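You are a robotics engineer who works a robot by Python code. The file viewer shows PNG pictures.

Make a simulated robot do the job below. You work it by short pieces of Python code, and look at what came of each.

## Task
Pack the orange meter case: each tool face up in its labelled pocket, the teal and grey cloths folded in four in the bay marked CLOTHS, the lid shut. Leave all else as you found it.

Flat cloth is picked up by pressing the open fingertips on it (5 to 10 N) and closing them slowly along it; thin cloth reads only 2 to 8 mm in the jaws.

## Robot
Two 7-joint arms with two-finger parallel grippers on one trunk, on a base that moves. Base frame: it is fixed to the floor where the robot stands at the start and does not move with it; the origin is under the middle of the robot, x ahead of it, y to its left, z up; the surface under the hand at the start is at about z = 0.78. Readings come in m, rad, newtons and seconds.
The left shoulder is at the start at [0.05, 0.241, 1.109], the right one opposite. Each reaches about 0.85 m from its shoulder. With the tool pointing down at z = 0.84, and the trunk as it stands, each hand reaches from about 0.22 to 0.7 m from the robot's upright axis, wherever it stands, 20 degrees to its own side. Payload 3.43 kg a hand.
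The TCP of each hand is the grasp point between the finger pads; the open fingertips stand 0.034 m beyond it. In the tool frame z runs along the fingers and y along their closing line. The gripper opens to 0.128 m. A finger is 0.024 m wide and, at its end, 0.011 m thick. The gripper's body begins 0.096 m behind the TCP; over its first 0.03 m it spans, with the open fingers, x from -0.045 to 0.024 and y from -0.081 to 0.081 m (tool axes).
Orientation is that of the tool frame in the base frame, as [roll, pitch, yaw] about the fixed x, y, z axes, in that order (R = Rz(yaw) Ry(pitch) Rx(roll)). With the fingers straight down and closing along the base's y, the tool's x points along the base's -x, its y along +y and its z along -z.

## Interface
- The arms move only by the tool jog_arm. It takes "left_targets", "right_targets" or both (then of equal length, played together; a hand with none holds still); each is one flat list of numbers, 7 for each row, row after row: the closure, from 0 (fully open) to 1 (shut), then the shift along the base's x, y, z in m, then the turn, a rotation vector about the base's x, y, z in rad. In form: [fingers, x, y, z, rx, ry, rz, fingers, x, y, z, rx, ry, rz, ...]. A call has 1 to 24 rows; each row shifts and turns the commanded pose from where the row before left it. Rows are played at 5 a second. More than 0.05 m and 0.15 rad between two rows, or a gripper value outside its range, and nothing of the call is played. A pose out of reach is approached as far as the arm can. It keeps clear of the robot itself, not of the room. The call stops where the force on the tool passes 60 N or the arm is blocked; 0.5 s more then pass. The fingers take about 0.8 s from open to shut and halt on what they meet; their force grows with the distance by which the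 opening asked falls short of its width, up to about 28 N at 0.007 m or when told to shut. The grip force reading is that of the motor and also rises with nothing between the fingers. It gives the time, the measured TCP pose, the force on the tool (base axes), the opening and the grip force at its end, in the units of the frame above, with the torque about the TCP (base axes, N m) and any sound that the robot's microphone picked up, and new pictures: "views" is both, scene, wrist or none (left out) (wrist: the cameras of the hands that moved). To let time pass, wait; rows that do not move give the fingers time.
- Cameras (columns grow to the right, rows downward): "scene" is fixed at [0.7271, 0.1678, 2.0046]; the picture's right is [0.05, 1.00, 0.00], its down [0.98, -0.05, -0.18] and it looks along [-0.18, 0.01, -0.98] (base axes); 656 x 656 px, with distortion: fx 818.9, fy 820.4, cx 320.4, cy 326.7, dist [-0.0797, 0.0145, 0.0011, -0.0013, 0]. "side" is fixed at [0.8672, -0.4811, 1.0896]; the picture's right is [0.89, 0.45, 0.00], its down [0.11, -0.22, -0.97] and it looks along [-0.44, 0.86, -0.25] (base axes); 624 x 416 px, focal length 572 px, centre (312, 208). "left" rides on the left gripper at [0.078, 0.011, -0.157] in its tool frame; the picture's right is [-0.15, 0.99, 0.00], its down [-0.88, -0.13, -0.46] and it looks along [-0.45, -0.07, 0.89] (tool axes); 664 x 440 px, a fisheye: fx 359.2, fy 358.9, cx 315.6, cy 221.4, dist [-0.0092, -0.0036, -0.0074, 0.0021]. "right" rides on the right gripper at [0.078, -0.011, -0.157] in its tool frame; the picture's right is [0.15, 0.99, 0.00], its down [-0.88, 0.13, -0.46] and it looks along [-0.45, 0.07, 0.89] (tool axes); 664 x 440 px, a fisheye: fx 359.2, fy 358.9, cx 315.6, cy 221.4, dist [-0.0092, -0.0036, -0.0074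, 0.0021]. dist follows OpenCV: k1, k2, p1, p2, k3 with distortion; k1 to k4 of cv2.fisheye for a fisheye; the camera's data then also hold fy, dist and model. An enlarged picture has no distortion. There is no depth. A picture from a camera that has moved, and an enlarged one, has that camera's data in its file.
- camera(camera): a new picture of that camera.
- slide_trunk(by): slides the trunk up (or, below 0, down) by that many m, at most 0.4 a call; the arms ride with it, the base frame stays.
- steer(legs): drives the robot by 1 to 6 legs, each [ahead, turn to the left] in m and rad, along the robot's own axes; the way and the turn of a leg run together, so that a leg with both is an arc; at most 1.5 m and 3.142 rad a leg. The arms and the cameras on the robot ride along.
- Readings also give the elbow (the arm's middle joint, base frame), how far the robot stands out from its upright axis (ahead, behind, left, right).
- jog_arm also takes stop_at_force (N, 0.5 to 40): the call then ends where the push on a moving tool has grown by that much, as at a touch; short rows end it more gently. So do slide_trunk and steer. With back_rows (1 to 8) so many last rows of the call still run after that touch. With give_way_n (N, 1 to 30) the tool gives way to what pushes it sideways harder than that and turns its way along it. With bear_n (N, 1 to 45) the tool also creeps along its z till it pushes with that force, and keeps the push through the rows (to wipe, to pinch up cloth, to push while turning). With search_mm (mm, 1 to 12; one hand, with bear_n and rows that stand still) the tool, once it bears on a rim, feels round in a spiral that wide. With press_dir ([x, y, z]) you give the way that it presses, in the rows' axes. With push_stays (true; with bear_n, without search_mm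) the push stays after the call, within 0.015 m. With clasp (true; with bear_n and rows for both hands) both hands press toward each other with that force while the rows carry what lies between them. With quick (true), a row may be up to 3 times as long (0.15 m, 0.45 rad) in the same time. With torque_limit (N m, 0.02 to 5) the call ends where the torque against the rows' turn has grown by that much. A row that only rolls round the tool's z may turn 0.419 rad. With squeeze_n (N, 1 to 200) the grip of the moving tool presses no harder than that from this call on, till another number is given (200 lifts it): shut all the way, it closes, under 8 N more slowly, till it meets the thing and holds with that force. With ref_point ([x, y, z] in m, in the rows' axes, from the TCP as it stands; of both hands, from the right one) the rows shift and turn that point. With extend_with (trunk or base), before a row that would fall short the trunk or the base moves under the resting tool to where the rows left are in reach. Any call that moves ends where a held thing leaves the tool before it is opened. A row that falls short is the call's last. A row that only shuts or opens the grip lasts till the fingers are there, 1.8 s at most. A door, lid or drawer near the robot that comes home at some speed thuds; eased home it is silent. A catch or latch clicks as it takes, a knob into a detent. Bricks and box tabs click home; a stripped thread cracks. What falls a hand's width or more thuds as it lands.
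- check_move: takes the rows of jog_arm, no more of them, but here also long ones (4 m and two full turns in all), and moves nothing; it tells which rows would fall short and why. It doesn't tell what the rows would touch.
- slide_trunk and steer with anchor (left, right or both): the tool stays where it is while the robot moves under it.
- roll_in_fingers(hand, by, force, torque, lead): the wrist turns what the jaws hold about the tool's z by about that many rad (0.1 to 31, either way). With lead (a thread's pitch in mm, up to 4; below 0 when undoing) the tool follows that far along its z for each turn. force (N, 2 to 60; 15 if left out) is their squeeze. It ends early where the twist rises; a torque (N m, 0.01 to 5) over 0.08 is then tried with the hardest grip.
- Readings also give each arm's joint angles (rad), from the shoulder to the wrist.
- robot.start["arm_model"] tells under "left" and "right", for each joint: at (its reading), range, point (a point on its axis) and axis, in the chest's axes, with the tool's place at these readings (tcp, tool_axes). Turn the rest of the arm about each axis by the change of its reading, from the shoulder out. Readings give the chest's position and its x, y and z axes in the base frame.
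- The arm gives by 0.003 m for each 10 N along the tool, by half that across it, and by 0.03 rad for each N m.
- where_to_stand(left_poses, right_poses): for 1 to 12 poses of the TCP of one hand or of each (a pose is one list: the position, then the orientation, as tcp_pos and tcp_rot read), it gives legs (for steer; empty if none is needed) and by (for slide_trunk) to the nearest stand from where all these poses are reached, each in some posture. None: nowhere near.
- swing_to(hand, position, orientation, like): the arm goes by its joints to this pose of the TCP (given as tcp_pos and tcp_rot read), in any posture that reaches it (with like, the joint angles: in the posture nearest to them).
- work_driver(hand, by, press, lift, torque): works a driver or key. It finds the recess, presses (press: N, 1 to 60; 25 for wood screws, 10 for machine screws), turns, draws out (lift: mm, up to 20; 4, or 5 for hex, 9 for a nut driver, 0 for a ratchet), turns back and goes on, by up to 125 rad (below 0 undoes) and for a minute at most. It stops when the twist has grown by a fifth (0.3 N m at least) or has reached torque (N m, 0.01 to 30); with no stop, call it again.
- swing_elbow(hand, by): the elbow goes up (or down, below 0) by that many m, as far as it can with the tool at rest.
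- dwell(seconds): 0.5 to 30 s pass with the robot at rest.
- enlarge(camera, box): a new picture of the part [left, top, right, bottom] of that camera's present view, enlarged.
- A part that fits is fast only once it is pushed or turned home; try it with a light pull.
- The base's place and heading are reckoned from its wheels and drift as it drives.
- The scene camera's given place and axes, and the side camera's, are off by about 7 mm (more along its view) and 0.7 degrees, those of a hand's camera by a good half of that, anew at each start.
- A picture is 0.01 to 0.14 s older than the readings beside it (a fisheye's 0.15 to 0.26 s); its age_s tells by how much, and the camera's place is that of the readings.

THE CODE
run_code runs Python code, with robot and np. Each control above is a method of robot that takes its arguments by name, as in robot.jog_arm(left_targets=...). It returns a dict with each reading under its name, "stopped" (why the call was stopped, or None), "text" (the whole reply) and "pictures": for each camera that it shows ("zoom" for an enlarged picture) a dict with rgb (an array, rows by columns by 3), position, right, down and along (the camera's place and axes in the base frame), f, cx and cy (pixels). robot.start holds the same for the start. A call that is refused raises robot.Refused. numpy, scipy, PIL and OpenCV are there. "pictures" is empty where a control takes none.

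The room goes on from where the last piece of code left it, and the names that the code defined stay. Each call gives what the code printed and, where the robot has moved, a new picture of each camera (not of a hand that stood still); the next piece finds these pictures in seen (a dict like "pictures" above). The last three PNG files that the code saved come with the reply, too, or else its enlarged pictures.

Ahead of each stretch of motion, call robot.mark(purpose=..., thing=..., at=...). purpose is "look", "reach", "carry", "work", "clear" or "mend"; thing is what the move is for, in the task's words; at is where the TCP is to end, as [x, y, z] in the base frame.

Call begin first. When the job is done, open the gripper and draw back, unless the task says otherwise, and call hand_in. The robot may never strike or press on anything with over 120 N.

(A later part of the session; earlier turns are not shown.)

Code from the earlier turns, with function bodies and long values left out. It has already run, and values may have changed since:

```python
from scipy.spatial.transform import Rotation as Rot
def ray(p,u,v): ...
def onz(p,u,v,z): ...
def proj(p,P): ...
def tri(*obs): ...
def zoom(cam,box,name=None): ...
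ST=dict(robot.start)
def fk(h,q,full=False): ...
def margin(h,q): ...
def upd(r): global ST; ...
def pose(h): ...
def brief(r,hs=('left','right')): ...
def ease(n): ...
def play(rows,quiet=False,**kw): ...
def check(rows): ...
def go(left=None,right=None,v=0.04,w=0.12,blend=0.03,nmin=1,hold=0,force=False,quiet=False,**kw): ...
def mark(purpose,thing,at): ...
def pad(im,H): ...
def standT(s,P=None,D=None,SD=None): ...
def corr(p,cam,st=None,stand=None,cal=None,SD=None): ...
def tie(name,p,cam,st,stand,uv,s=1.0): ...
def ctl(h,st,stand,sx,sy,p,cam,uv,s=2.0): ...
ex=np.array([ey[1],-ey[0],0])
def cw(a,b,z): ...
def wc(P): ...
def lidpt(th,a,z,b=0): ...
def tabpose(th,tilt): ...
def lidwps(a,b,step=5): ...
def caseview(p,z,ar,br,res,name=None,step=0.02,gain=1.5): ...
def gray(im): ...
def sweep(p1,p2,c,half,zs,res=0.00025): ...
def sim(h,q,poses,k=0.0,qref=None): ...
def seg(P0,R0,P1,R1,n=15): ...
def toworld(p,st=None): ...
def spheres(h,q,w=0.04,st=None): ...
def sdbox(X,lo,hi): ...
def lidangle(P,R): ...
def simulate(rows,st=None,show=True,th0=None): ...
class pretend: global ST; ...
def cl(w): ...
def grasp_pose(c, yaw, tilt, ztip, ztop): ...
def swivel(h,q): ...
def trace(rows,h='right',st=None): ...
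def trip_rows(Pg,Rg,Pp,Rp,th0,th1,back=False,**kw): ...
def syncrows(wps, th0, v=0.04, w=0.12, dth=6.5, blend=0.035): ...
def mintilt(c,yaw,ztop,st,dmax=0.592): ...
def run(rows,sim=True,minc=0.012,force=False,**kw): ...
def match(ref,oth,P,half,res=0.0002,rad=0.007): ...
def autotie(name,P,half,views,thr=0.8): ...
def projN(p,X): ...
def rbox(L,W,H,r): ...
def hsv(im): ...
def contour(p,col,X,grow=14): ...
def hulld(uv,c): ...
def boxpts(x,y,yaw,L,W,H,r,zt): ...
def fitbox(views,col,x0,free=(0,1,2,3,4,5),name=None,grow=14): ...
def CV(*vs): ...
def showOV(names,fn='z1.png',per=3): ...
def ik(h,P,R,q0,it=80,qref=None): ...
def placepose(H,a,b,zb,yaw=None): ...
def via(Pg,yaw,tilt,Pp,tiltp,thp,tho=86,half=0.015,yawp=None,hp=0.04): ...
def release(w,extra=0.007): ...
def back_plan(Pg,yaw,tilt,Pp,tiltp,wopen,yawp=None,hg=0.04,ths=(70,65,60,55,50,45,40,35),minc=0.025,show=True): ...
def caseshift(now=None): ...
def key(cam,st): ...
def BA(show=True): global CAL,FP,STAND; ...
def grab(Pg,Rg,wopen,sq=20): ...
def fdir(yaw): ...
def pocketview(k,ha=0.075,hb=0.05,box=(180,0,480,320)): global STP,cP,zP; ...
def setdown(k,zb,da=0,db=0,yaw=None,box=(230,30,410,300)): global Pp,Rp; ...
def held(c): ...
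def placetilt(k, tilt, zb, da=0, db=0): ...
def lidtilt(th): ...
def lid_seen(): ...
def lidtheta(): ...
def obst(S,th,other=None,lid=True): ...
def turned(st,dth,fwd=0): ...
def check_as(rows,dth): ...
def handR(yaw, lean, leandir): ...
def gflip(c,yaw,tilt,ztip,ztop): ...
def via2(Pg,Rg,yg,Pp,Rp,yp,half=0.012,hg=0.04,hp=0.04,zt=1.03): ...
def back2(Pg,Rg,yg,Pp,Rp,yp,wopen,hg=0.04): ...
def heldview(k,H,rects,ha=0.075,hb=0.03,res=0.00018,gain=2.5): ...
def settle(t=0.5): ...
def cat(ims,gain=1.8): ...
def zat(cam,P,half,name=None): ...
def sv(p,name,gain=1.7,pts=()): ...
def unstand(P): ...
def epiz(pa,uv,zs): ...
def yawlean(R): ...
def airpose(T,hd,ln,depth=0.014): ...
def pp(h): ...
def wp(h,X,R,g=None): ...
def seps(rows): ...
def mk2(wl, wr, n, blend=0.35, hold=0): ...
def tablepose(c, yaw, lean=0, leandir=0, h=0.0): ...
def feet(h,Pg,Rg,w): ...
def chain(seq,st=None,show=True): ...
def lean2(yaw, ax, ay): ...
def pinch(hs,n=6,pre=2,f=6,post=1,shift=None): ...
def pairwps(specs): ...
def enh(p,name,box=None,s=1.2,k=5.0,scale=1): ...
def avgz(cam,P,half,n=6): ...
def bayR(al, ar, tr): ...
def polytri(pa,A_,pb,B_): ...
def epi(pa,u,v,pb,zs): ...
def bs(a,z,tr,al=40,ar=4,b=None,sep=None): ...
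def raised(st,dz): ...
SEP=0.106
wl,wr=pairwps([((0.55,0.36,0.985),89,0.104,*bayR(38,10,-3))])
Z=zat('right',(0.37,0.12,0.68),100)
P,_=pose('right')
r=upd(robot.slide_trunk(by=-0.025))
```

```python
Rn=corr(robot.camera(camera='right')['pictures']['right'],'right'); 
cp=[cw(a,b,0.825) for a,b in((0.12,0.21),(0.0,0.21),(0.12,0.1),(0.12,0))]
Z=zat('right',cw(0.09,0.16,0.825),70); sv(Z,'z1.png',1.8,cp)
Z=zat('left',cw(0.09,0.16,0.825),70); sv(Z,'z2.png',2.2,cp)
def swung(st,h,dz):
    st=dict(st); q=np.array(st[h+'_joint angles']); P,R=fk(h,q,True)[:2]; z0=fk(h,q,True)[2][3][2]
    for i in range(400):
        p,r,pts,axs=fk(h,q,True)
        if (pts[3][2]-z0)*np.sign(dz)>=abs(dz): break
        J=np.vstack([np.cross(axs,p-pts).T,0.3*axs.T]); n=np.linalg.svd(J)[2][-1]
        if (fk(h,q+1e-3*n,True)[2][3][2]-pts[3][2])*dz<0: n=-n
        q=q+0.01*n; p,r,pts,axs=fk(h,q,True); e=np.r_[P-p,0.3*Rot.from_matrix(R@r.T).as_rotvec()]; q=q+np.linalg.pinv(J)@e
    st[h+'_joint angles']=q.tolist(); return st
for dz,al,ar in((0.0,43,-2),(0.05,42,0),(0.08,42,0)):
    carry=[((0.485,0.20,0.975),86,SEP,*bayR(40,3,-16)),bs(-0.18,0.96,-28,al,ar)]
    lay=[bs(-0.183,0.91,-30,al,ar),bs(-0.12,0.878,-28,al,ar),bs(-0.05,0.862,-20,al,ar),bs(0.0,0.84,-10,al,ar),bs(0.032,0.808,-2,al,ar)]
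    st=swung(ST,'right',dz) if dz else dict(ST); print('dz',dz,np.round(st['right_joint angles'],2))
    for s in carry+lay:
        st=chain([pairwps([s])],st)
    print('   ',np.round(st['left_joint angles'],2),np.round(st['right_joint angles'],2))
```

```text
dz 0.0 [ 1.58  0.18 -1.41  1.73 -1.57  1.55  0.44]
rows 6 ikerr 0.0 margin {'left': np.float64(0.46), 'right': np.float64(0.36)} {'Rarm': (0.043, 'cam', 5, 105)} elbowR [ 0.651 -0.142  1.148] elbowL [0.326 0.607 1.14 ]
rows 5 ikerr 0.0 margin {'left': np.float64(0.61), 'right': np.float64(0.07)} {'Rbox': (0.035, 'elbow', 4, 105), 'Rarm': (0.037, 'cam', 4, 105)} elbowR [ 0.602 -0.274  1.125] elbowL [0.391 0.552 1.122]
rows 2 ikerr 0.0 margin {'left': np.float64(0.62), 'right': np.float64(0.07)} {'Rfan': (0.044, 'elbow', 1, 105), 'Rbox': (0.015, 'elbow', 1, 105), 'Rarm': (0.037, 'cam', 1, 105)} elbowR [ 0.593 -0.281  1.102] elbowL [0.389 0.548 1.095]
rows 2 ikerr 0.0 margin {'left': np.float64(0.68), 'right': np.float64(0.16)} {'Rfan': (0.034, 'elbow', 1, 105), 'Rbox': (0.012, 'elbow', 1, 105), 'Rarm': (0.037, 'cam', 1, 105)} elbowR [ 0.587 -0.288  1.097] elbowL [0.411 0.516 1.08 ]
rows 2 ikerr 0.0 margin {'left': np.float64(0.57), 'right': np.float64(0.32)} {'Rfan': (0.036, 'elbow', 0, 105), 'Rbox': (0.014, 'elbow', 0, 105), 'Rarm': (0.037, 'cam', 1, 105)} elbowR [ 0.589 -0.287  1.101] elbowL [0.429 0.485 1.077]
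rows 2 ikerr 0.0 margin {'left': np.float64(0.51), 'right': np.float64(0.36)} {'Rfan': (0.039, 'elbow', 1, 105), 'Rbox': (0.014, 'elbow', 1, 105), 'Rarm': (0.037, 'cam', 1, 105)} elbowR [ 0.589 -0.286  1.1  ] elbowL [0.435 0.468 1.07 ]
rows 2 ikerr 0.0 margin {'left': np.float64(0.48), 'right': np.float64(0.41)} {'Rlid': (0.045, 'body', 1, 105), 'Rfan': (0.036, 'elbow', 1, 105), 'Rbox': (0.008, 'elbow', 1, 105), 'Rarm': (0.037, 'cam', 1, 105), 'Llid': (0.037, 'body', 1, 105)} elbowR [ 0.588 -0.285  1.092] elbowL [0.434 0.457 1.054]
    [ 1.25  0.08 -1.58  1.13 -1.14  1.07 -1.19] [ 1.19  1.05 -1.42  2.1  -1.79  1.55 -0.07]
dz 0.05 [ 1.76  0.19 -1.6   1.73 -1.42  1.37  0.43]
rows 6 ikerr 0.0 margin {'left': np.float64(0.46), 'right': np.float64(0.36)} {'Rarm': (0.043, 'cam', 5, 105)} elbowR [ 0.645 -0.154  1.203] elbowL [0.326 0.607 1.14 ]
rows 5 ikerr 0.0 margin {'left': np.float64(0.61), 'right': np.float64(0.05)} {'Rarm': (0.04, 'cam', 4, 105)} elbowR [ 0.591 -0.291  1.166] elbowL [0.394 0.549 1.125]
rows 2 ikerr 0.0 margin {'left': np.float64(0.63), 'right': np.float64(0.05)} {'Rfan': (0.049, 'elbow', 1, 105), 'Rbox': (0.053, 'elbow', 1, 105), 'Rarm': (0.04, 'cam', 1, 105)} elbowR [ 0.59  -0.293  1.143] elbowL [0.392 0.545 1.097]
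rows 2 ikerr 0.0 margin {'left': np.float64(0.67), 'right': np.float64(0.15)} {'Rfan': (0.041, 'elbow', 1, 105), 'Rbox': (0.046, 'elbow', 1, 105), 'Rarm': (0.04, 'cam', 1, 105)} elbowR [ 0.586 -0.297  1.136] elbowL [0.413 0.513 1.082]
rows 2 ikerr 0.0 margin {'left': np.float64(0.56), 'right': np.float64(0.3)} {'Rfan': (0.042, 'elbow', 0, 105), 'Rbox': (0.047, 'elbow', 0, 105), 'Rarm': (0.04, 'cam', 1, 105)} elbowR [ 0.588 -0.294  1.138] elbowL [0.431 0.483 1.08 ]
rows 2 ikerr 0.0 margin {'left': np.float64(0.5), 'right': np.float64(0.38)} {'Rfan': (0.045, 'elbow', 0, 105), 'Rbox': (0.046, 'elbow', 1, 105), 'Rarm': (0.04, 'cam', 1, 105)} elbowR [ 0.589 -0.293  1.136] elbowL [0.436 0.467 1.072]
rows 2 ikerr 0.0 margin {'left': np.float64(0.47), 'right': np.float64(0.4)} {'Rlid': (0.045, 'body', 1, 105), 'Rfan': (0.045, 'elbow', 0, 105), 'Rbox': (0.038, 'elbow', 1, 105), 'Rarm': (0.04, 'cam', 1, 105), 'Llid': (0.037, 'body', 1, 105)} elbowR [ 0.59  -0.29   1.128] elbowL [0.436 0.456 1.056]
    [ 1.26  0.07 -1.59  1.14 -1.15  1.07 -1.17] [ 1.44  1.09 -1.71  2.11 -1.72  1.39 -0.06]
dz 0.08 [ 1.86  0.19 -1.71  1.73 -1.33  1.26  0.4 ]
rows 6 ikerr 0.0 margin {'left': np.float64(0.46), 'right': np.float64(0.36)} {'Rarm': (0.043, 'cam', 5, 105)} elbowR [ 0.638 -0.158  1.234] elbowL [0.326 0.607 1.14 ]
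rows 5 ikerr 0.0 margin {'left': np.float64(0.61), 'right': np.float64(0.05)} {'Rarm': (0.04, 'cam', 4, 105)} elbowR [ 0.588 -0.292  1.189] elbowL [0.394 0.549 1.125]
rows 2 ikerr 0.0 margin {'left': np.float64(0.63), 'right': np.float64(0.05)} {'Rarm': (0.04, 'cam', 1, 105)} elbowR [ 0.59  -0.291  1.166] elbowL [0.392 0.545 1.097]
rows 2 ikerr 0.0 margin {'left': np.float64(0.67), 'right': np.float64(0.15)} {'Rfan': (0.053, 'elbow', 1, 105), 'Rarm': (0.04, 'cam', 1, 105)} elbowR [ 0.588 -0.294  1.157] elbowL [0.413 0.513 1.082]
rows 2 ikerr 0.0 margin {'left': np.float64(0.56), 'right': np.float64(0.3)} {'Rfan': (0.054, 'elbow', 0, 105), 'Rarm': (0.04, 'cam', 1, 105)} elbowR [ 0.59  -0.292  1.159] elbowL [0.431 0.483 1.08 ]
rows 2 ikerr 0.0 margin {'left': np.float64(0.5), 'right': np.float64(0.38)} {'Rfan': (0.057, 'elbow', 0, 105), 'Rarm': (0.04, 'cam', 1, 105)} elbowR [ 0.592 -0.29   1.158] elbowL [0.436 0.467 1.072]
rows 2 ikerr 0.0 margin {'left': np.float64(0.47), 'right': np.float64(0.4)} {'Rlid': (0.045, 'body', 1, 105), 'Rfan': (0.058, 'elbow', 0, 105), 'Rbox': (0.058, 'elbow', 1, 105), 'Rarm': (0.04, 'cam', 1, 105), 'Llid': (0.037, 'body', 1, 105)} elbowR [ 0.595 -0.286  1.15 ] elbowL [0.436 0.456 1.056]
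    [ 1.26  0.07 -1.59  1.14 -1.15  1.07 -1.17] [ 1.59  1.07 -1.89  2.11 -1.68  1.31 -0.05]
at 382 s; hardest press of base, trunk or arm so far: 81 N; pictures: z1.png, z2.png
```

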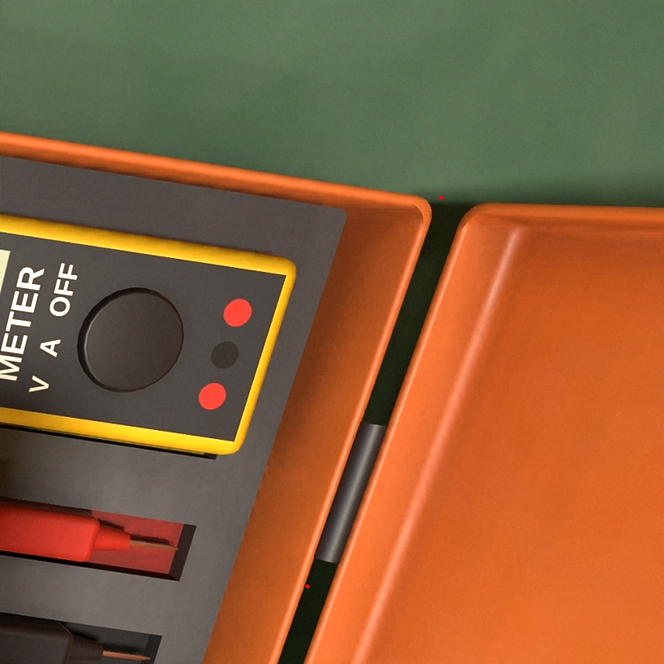

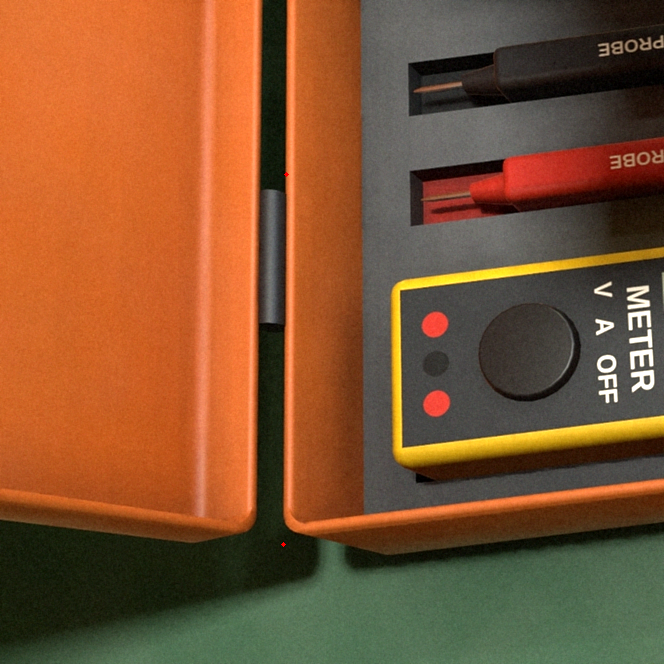

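```python
al,ar=42,0
carry=[((0.49,0.20,0.972),86,0.105,*bayR(40,3,-16)),bs(-0.172,0.965,-28,al,ar,sep=0.105)]
mark('carry','teal cloth',pairwps(carry)[1][-1][0])
r=upd(robot.swing_elbow(hand='right',by=0.08)); brief(r,['right']); print(ST['chest position'])
rows=mk2(*pairwps(carry),13)
r=run(rows,minc=0.03); print(ST['chest position'],pp('left'),pp('right'))
Zd=zat('side',(0.46,0.06,0.90),125); sv(Zd,'z1.png',1.8)
```

```text
t 382.7 stopped: None
  right [0.551  0.3034 0.9725] z [-0.03  0.18 -0.98] F [-1.2, 3.4, 0.4] w 0.0022 g 22.2 elbow [0.633, -0.029, 1.234] q [ 1.85  0.19 -1.7   1.73 -1.34  1.27  0.41]
   ['hardest press of base, trunk or arm so far: 81 N', 'stops so far: 1']
[0.2066, 0.1009, 1.1523]
rows 13 ikerr 0.0 margin {'left': np.float64(0.45), 'right': np.float64(0.08)} {'Rarm': (0.039, 'cam', 12, 105)} elbowR [ 0.587 -0.293  1.188] elbowL [0.398 0.545 1.127]
t 386.6 stopped: None
  left [0.4579 0.1342 0.9823] z [-0.41 -0.64 -0.66] F [-1.8, -0.5, 0.2] w 0.0022 g 28.1 elbow [0.4, 0.543, 1.127] q [ 1.48  0.38 -1.52  1.87 -0.87  1.2  -0.5 ]
  right [0.4497 0.0127 0.9883] z [-0.46  0.04 -0.88] F [0.7, 6.3, 1.8] w 0.0022 g 22.6 elbow [0.584, -0.297, 1.185] q [ 1.79  1.11 -1.61  2.45 -0.91  1.48  0.22]
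   ["left joints allow a turn about the tool's z of: [2.793, -4.538]", "right joints allow a turn about the tool's z of: [3.142, -3.316]", 'hardest press of base, trunk or arm so far: 81 N', 'stops so far: 1']
[0.2065, 0.101, 1.1518] [0.4474 0.1176 0.9652] [0.4376 0.0138 0.9653]
at 387 s; hardest press of base, trunk or arm so far: 81 N; pictures: scene, right, left, side, z1.png
```

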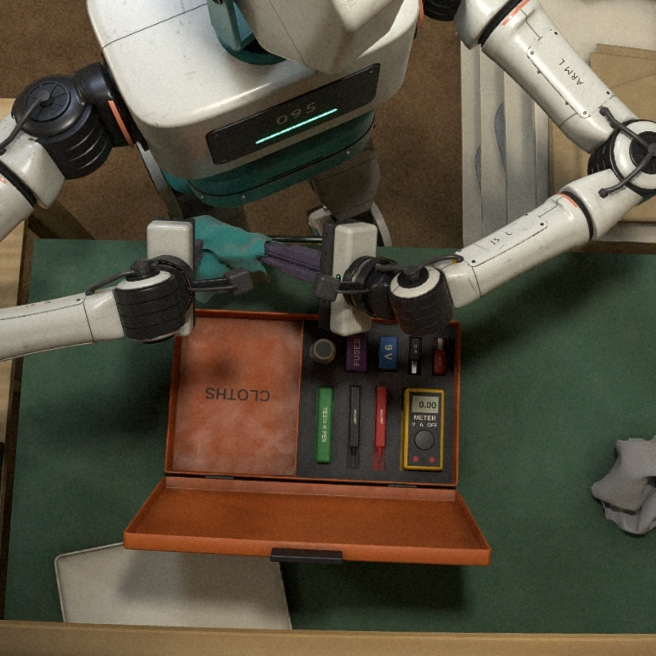

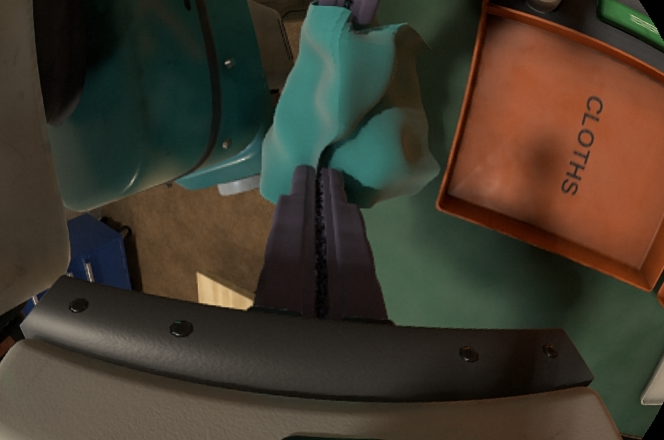

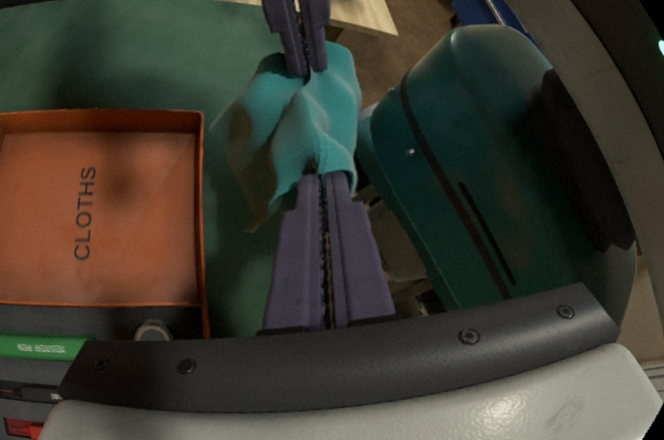

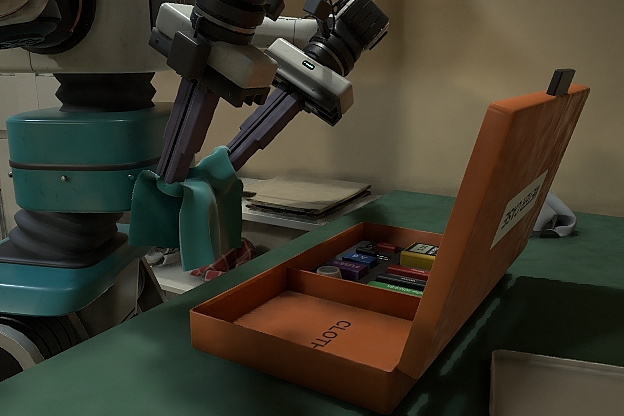

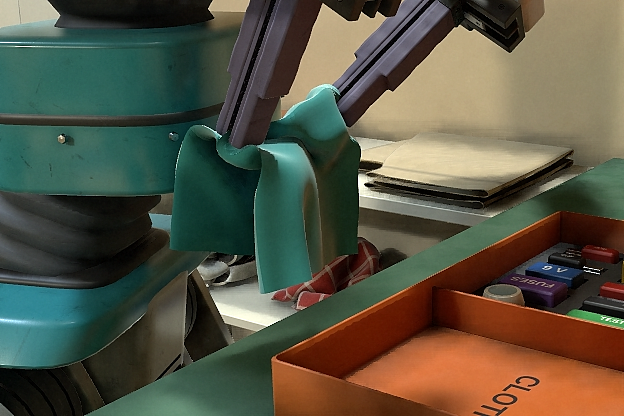

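```python
Zr=zat('right',(0.46,0.05,0.90),130); sv(Zr,'z1.png',1.9)
Zl=zat('left',(0.46,0.06,0.90),120); sv(Zl,'z2.png',2.3)
for uv in[(260,292),(171,248),(357,250),(308,283),(185,128)]:
    print(uv,[(round(d,2),wc(ray(Zd,*uv)[0]+ray(Zd,*uv)[1]*d).round(3).tolist(),proj(Zr,ray(Zd,*uv)[0]+ray(Zd,*uv)[1]*d).round().tolist()) for d in(0.62,0.66,0.70,0.74,0.78)])
```

```text
(260, 292) [(0.62, [-0.118, -0.216, 0.874], [321.0, 613.0]), (0.66, [-0.144, -0.19, 0.86], [282.0, 522.0]), (0.7, [-0.171, -0.163, 0.846], [245.0, 436.0]), (0.74, [-0.198, -0.137, 0.832], [211.0, 355.0]), (0.78, [-0.224, -0.11, 0.818], [178.0, 279.0])]
(171, 248) [(0.62, [-0.16, -0.247, 0.904], [178.0, 673.0]), (0.66, [-0.19, -0.223, 0.892], [135.0, 585.0]), (0.7, [-0.219, -0.199, 0.881], [95.0, 502.0]), (0.74, [-0.248, -0.174, 0.869], [58.0, 425.0]), (0.78, [-0.278, -0.15, 0.857], [22.0, 352.0])]
(357, 250) [(0.62, [-0.077, -0.169, 0.896], [479.0, 555.0]), (0.66, [-0.101, -0.139, 0.884], [435.0, 438.0]), (0.7, [-0.125, -0.11, 0.871], [394.0, 326.0]), (0.74, [-0.149, -0.08, 0.859], [355.0, 219.0]), (0.78, [-0.173, -0.051, 0.846], [318.0, 117.0])]
(308, 283) [(0.62, [-0.097, -0.195, 0.877], [393.0, 585.0]), (0.66, [-0.122, -0.167, 0.864], [353.0, 485.0]), (0.7, [-0.147, -0.139, 0.85], [315.0, 391.0]), (0.74, [-0.173, -0.111, 0.836], [280.0, 302.0]), (0.78, [-0.198, -0.083, 0.823], [246.0, 217.0])]
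(185, 128) [(0.62, [-0.165, -0.226, 0.976], [90.0, 715.0]), (0.66, [-0.195, -0.2, 0.969], [29.0, 599.0]), (0.7, [-0.224, -0.174, 0.961], [-28.0, 489.0]), (0.74, [-0.254, -0.148, 0.954], [-84.0, 383.0]), (0.78, [-0.284, -0.122, 0.947], [-137.0, 281.0])]
at 387 s; hardest press of base, trunk or arm so far: 81 N; pictures: z1.png, z2.png
```

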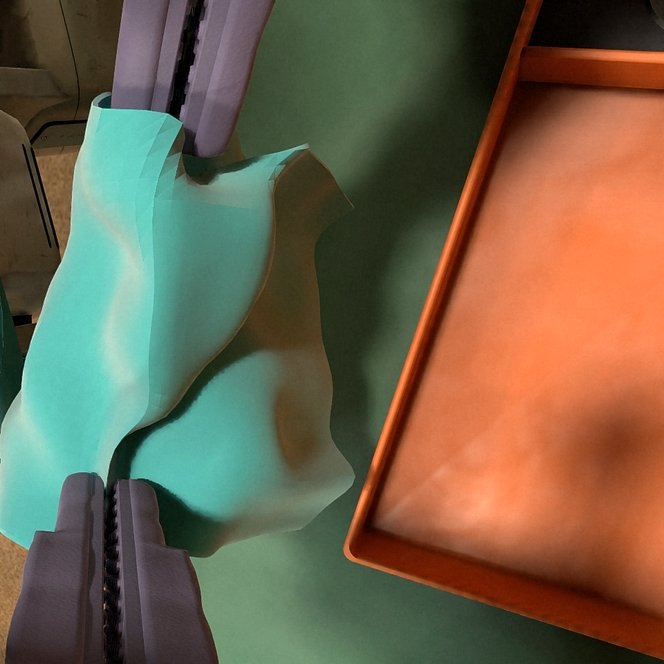

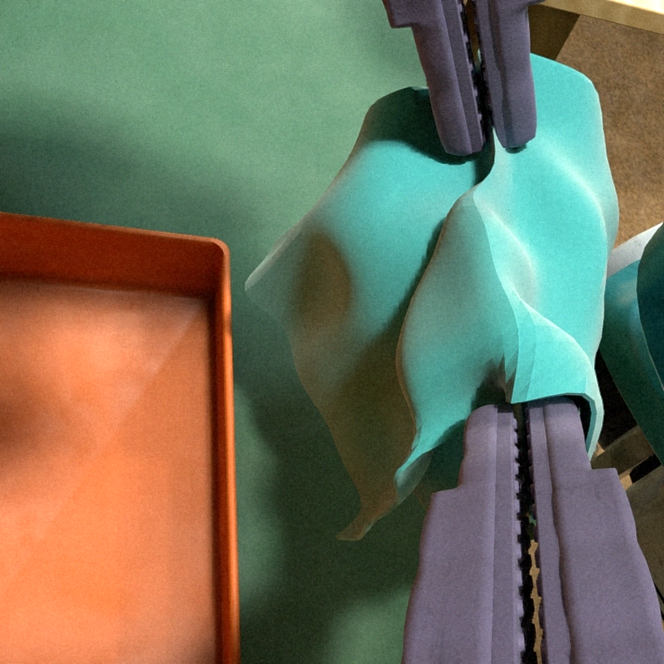

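```python
bc=-0.110; al,ar=37,0; SEP=0.105
lay=[bs(-0.182,0.935,-29,40,ar),bs(-0.178,0.908,-30,39,ar),bs(-0.12,0.878,-28,38,ar),bs(-0.05,0.862,-20,al,ar),bs(-0.005,0.843,-11,al,ar)]
mark('carry','teal cloth',pairwps(lay)[1][-1][0])
rows=mk2(*pairwps(lay),18,blend=0.5)
r=run(rows,minc=0.02); print(wc(pp('left')),wc(pp('right')))
Zd=zat('side',(0.56,0.06,0.83),115); sv(Zd,'z1.png',1.8)
Zr=zat('right',(0.565,0.06,0.82),160); sv(Zr,'z2.png',1.9)
Zl=zat('left',(0.565,0.06,0.82),150); sv(Zl,'z3.png',2.3)
```

```text
rows 18 ikerr 0.0 margin {'left': np.float64(0.49), 'right': np.float64(0.06)} {'Rfan': (0.058, 'elbow', 8, 105), 'Rarm': (0.022, 'cam', 13, 105)} elbowR [ 0.596 -0.284  1.155] elbowL [0.442 0.463 1.088]
t 391.4 stopped: None
  left [0.6195 0.1255 0.8634] z [-0.21 -0.59 -0.78] F [-2.7, -2.2, -0.9] w 0.0022 g 28.4 elbow [0.444, 0.46, 1.088] q [ 1.37  0.07 -1.62  1.22 -1.09  1.2  -0.98]
  right [0.6101 0.0065 0.8691] z [-0.2   0.01 -0.98] F [-1.9, 4.5, 1.6] w 0.0022 g 22.7 elbow [0.595, -0.286, 1.154] q [ 1.62  1.07 -1.8   2.11 -1.45  1.42 -0.09]
   ["left joints allow a turn about the tool's z of: [2.094, -4.538]", "right joints allow a turn about the tool's z of: [3.142, -2.793]", 'hardest press of base, trunk or arm so far: 81 N', 'stops so far: 1']
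[-0.0053 -0.0584  0.8431] [-0.0056 -0.1622  0.8436]
at 392 s; hardest press of base, trunk or arm so far: 81 N; pictures: scene, right, left, side, z1.png, z2.png, z3.png
```

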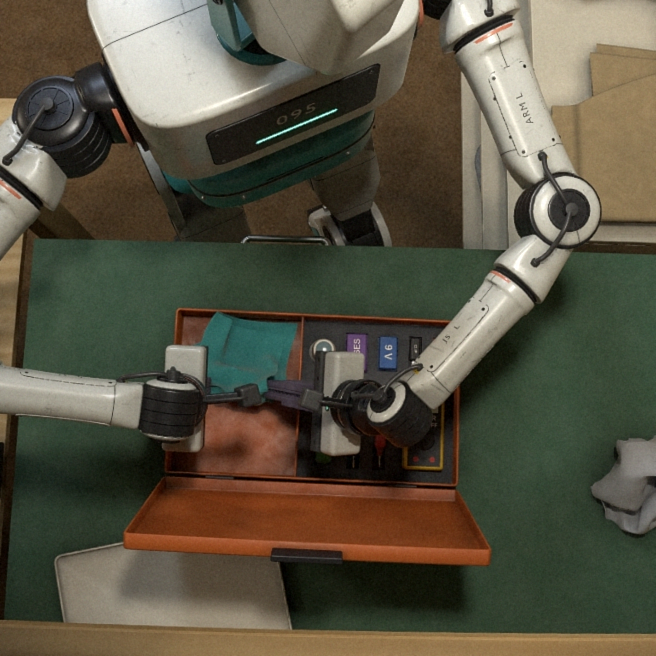

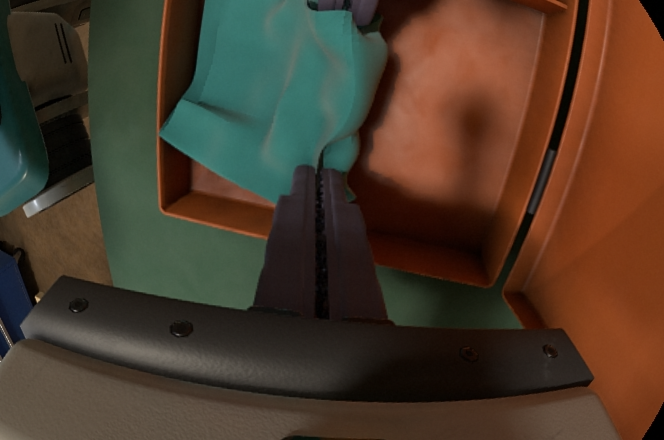

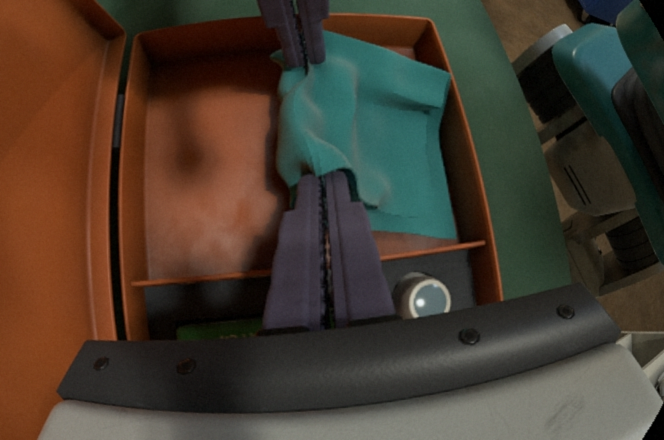

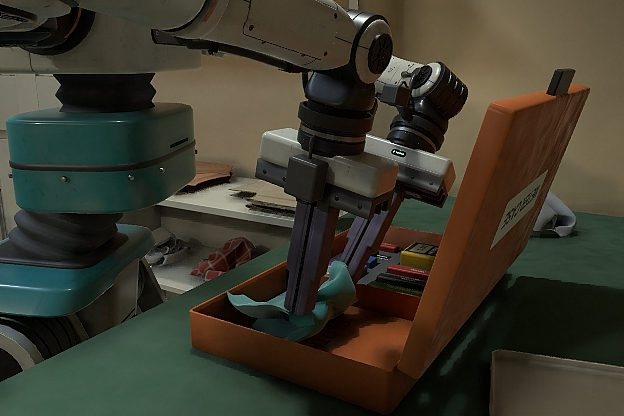

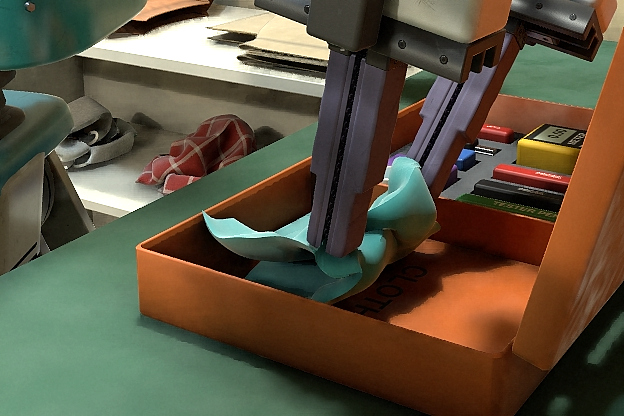

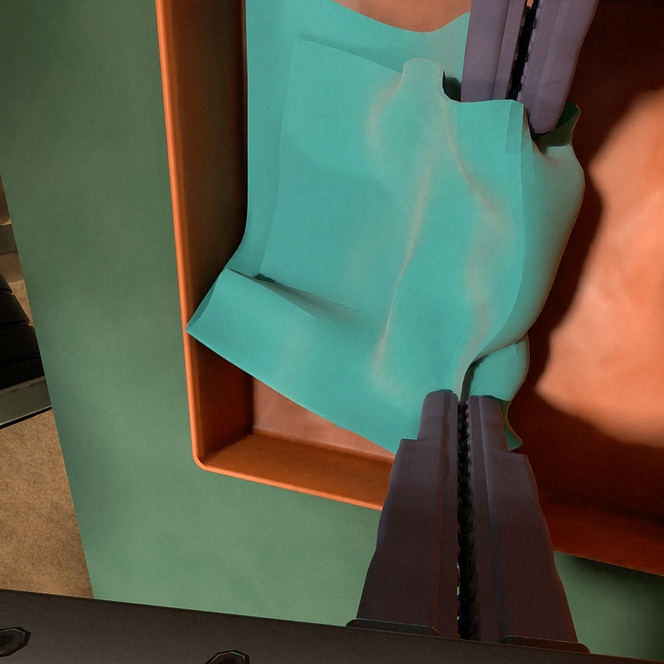

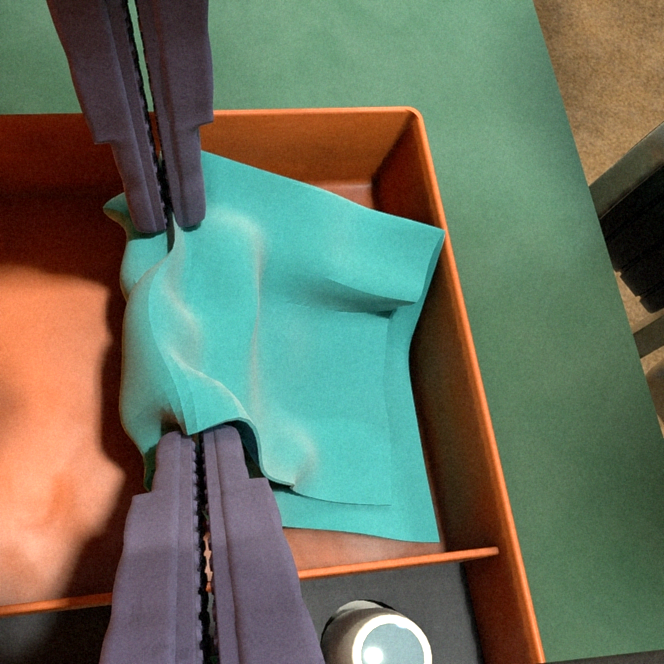

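```python
lay=[bs(0.028,0.832,-4,al,ar),bs(0.05,0.812,0,al,ar)]
mark('carry','teal cloth',pairwps(lay)[1][-1][0])
rows=mk2(*pairwps(lay),8,blend=0.5,hold=1)
r=run(rows,minc=0.015); print(wc(pp('left')),wc(pp('right')))
Zd=zat('side',(0.61,0.06,0.81),115); sv(Zd,'z1.png',1.8)
Zr=zat('right',(0.605,0.05,0.80),160); sv(Zr,'z2.png',1.9)
Zl=zat('left',(0.605,0.05,0.80),150); sv(Zl,'z3.png',2.3)
```

```text
rows 9 ikerr 0.0 margin {'left': np.float64(0.43), 'right': np.float64(0.41)} {'Rlid': (0.034, 'body', 8, 105), 'Rbox': (0.055, 'elbow', 7, 105), 'Rarm': (0.021, 'cam', 0, 105), 'Llid': (0.026, 'body', 7, 105)} elbowR [ 0.599 -0.28   1.148] elbowL [0.446 0.444 1.073]
t 393.7 stopped: None
  left [0.6696 0.1212 0.8333] z [-0.05 -0.6  -0.8 ] F [-3.1, -1.0, -1.2] w 0.0022 g 28.2 elbow [0.446, 0.444, 1.073] q [ 1.32  0.02 -1.62  1.11 -1.19  1.06 -1.13]
  right [0.66   0.0019 0.8377] z [-0.  0. -1.] F [0.1, 5.0, 2.5] w 0.0022 g 22.7 elbow [0.598, -0.282, 1.149] q [ 1.59  1.05 -1.86  2.08 -1.7   1.32 -0.07]
   ["left joints allow a turn about the tool's z of: [1.92, -4.712]", "right joints allow a turn about the tool's z of: [2.967, -2.967]", 'hardest press of base, trunk or arm so far: 81 N', 'stops so far: 1']
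[ 0.0492 -0.0584  0.8126] [ 0.0496 -0.1624  0.8117]
at 394 s; hardest press of base, trunk or arm so far: 81 N; pictures: scene, right, left, side, z1.png, z2.png, z3.png
```

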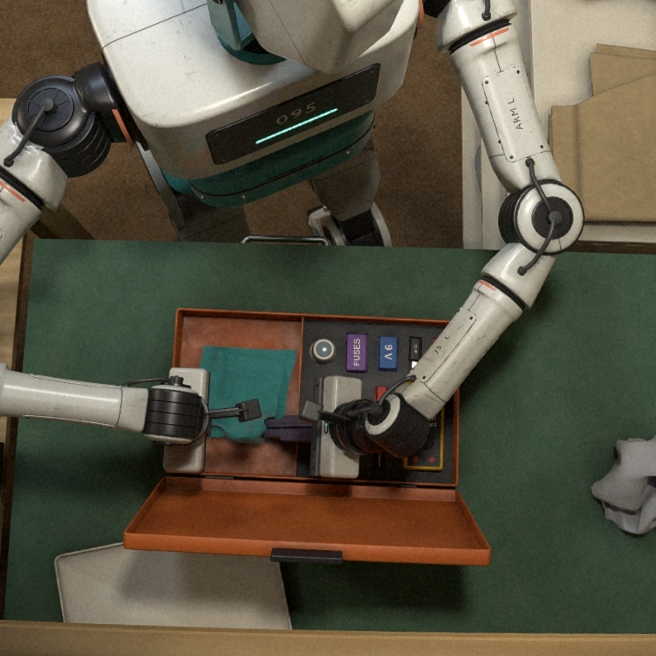

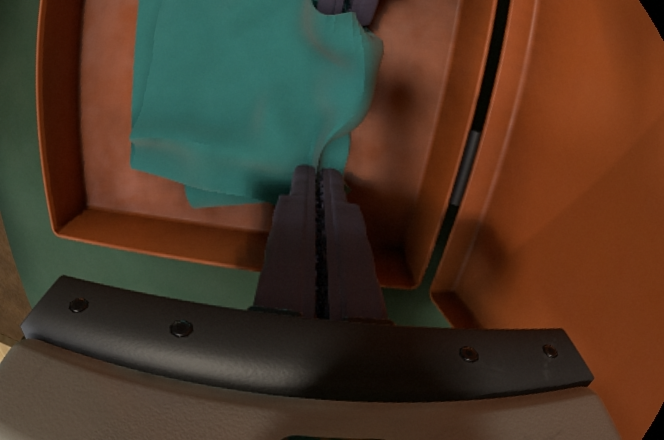

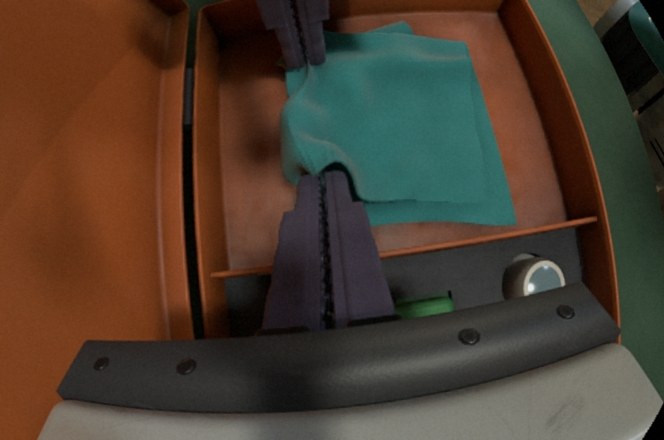

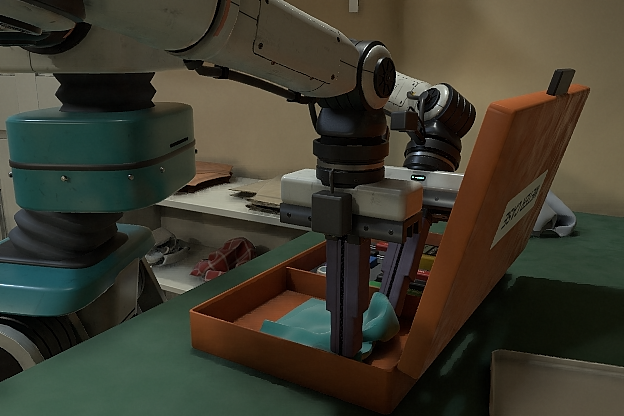

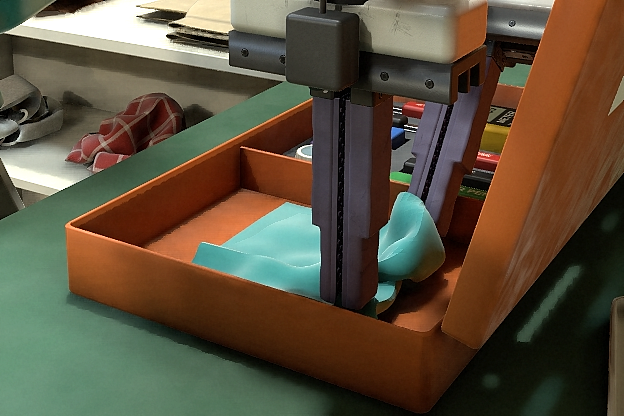

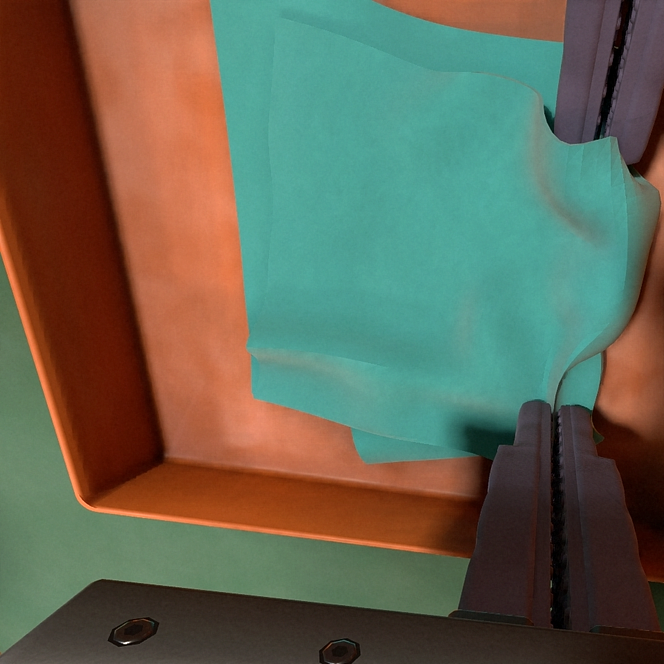

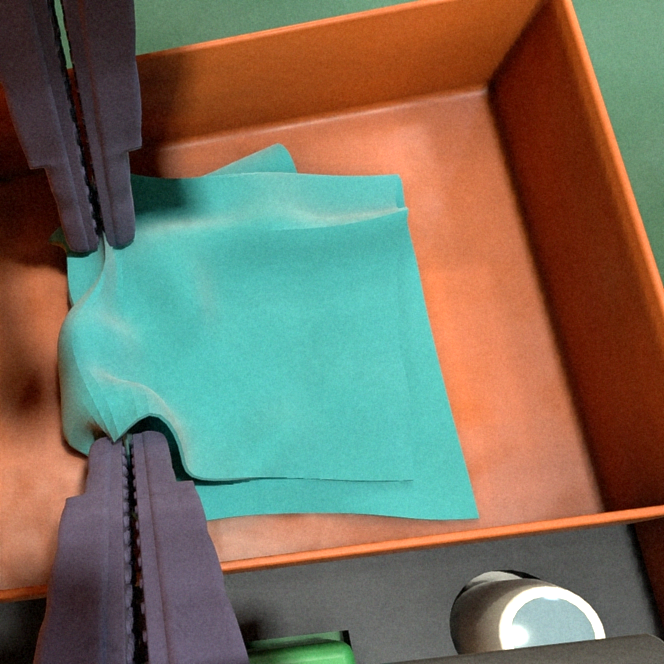

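```python
lay=[bs(0.061,0.803,1,al,ar)]
mark('carry','teal cloth',pairwps(lay)[1][-1][0])
r=run(mk2(*pairwps(lay),4),minc=0.012,stop_at_force=7); print(wc(pp('left')),wc(pp('right')))
if not r['stopped']:
    Pl,Rl=pose('left'); Pr,Rr=pose('right')
    Tl=Pl-Rl[:,2]*0.07-ex*0.01; Tr=Pr+[0,0,0.07]-ex*0.01
    mark('clear','teal cloth',Tr)
    g=cl(0.015)
    play({'left':np.array([[g]+[0]*6]*2,float),'right':np.array([[g]+[0]*6]*2,float)},quiet=True)
    r=run(mk2([(Pl-Rl[:,2]*0.025,Rl),(Tl,Rl)],[(Pr+[0,0,0.025],Rr),(Tr,Rr)],6),minc=0.01)
    settle()
Zd=zat('side',(0.61,0.06,0.81),115); sv(Zd,'z1.png',1.8)
Zr=zat('right',(0.62,0.05,0.80),125); sv(Zr,'z2.png',1.9)
Zl=zat('left',(0.62,0.05,0.80),115); sv(Zl,'z3.png',2.3)
```

```text
rows 4 ikerr 0.0 margin {'left': np.float64(0.39), 'right': np.float64(0.45)} {'Rlid': (0.024, 'body', 3, 105), 'Rbox': (0.054, 'elbow', 3, 105), 'Rarm': (0.022, 'cam', 0, 105), 'Llid': (0.016, 'body', 3, 105)} elbowR [ 0.601 -0.277  1.146] elbowL [0.448 0.435 1.068]
t 394.9 stopped: None
  left [0.6811 0.1203 0.8245] z [-0.04 -0.6  -0.8 ] F [0.2, -5.2, 2.3] w 0.0022 g 27.7 elbow [0.448, 0.432, 1.067] q [ 1.3  -0.01 -1.61  1.02 -1.19  1.07 -1.19]
  right [0.6698 0.0011 0.831 ] z [ 0.02  0.   -1.  ] F [-3.4, 4.3, 3.4] w 0.0022 g 22.7 elbow [0.598, -0.281, 1.147] q [ 1.57  1.05 -1.87  2.05 -1.72  1.3  -0.08]
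   ["left joints allow a turn about the tool's z of: [1.745, -4.712]", "right joints allow a turn about the tool's z of: [2.967, -2.793]", 'hardest press of base, trunk or arm so far: 81 N', 'stops so far: 1']
[ 0.061  -0.0583  0.8038] [ 0.0599 -0.1622  0.805 ]
rows 6 ikerr 0.0 margin {'left': np.float64(0.41), 'right': np.float64(0.39)} {'Rlid': (0.027, 'body', 0, 105), 'Rbox': (0.057, 'elbow', 0, 105), 'Rarm': (0.028, 'cam', 0, 105), 'Llid': (0.017, 'body', 0, 105)} elbowR [ 0.593 -0.287  1.17 ] elbowL [0.437 0.479 1.097]
t 399.2 stopped: None
  left [0.6757 0.1676 0.8785] z [-0.03 -0.59 -0.8 ] F [2.5, -2.9, 0.9] w 0.0145 g 0.0 elbow [0.4369, 0.479, 1.097] q [ 1.4   0.14 -1.57  1.19 -1.16  1.14 -1.13]
  right [0.6641 0.0007 0.8977] z [ 0.02 -0.01 -1.  ] F [-2.6, 1.2, -2.9] w 0.0145 g 0.2 elbow [0.592, -0.289, 1.167] q [ 1.69  1.08 -1.77  2.12 -1.6   1.46 -0.06]
   ["left joints allow a turn about the tool's z of: [1.92, -4.712]", "right joints allow a turn about the tool's z of: [2.967, -2.793]", 'hardest press of base, trunk or arm so far: 81 N', 'stops so far: 1']
at 400 s; hardest press of base, trunk or arm so far: 81 N; pictures: scene, right, left, side, z1.png, z2.png, z3.png
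```

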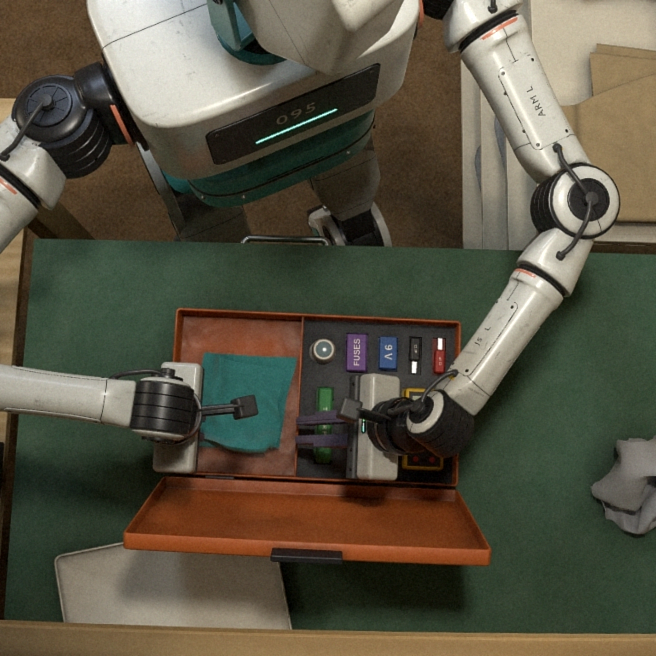

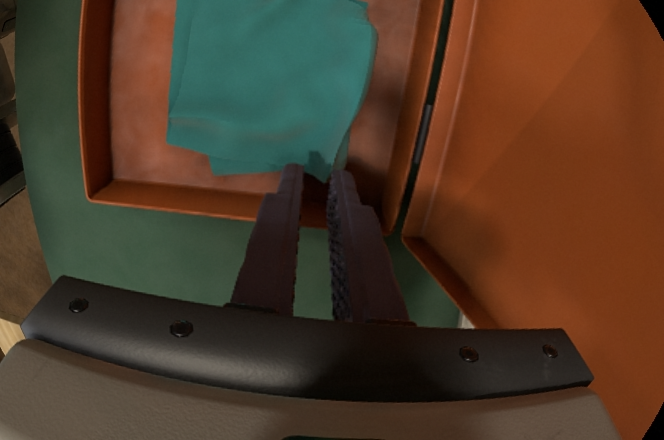

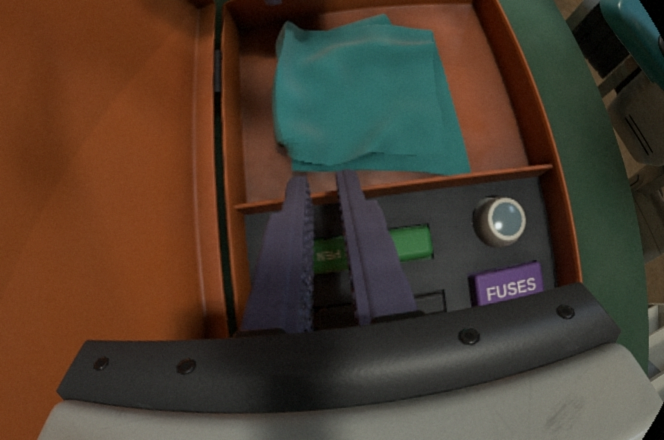

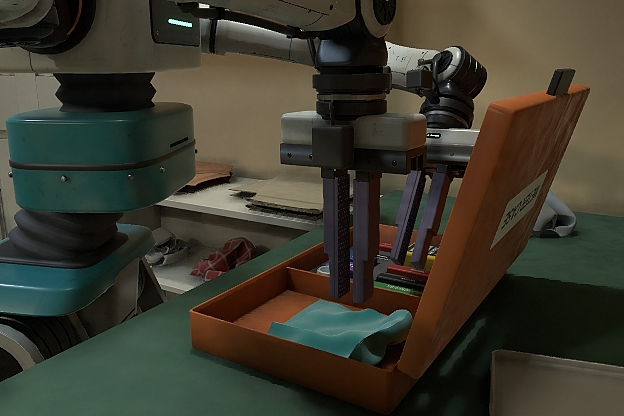

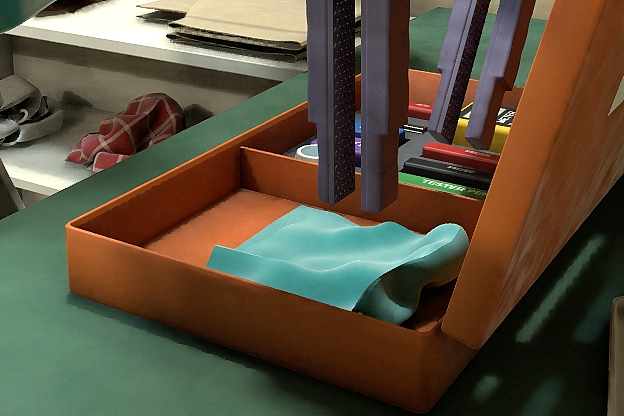

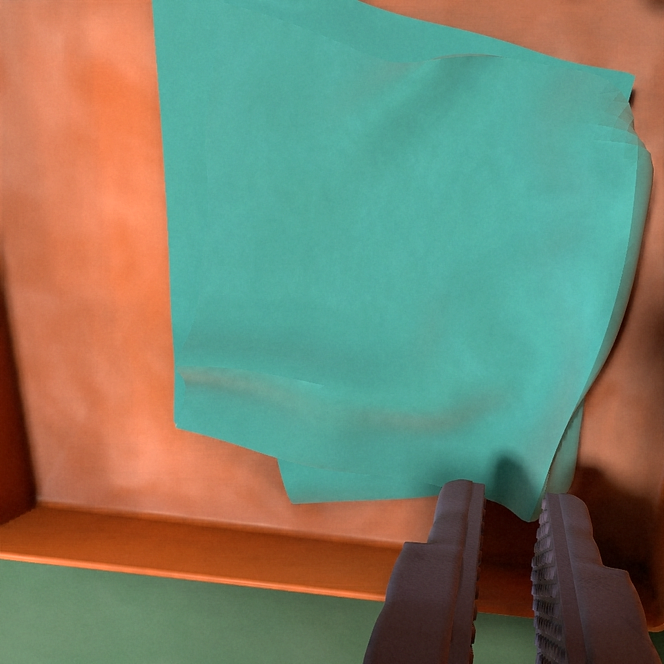

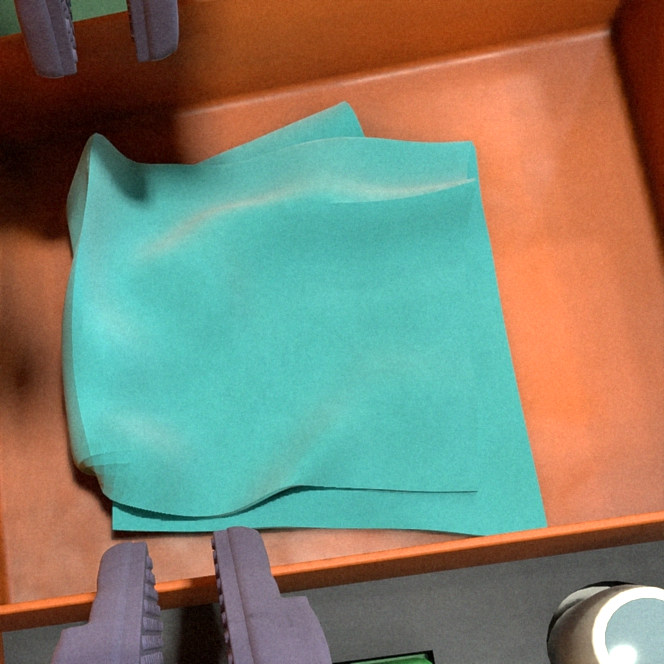

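```python
brief({})
TZl,TZr,TZd=Zl,Zr,Zd
print('upper spine corner',wc(tri((TZl,472,142),(TZr,175,427))[0]).round(4))
print('bottom spine corner',wc(tri((TZl,345,101),(TZr,294,504))[0]).round(4))
print('spine mid',wc(tri((TZl,95,134),(TZr,532,521))[0]).round(4))
print('inner crease hem',wc(tri((TZl,112,529),(TZr,633,74))[0]).round(4))
print('inner upper corner',wc(onz(TZl,547,527,0.787)).round(4),'outer upper corner',wc(onz(TZl,477,491,0.79)).round(4))
Z=avgz('left',cw(0.0,-0.075,0.79),75,5); enh(Z,'z1.png',k=4,s=0.9); sv(Z,'z2.png',2.4); TZ2=Z
Z=avgz('scene',cw(0.01,-0.11,0.79),70,5); sv(Z,'z3.png',1.7)
```

```text
t None stopped: None
  left [0.6756 0.1675 0.8786] z [-0.03 -0.59 -0.8 ] F [2.5, -2.3, 1.2] w 0.0145 g 0.1 elbow [0.4369, 0.479, 1.097] q [ 1.4   0.14 -1.57  1.19 -1.16  1.14 -1.13]
  right [0.6641 0.0007 0.8974] z [ 0.02 -0.01 -1.  ] F [-2.5, 1.4, -3.0] w 0.0145 g 0.0 elbow [0.592, -0.289, 1.167] q [ 1.69  1.08 -1.77  2.12 -1.6   1.46 -0.06]
   ['']
upper spine corner [-0.0599 -0.1675  0.7953]
bottom spine corner [-0.0198 -0.1893  0.7984]
spine mid [ 0.0638 -0.1771  0.8185]
inner crease hem [ 0.0739 -0.0495  0.8038]
inner upper corner [-0.0613 -0.0344  0.787 ] outer upper corner [-0.0413 -0.0486  0.79  ]
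at 400 s; hardest press of base, trunk or arm so far: 81 N; pictures: z1.png, z2.png, z3.png
```

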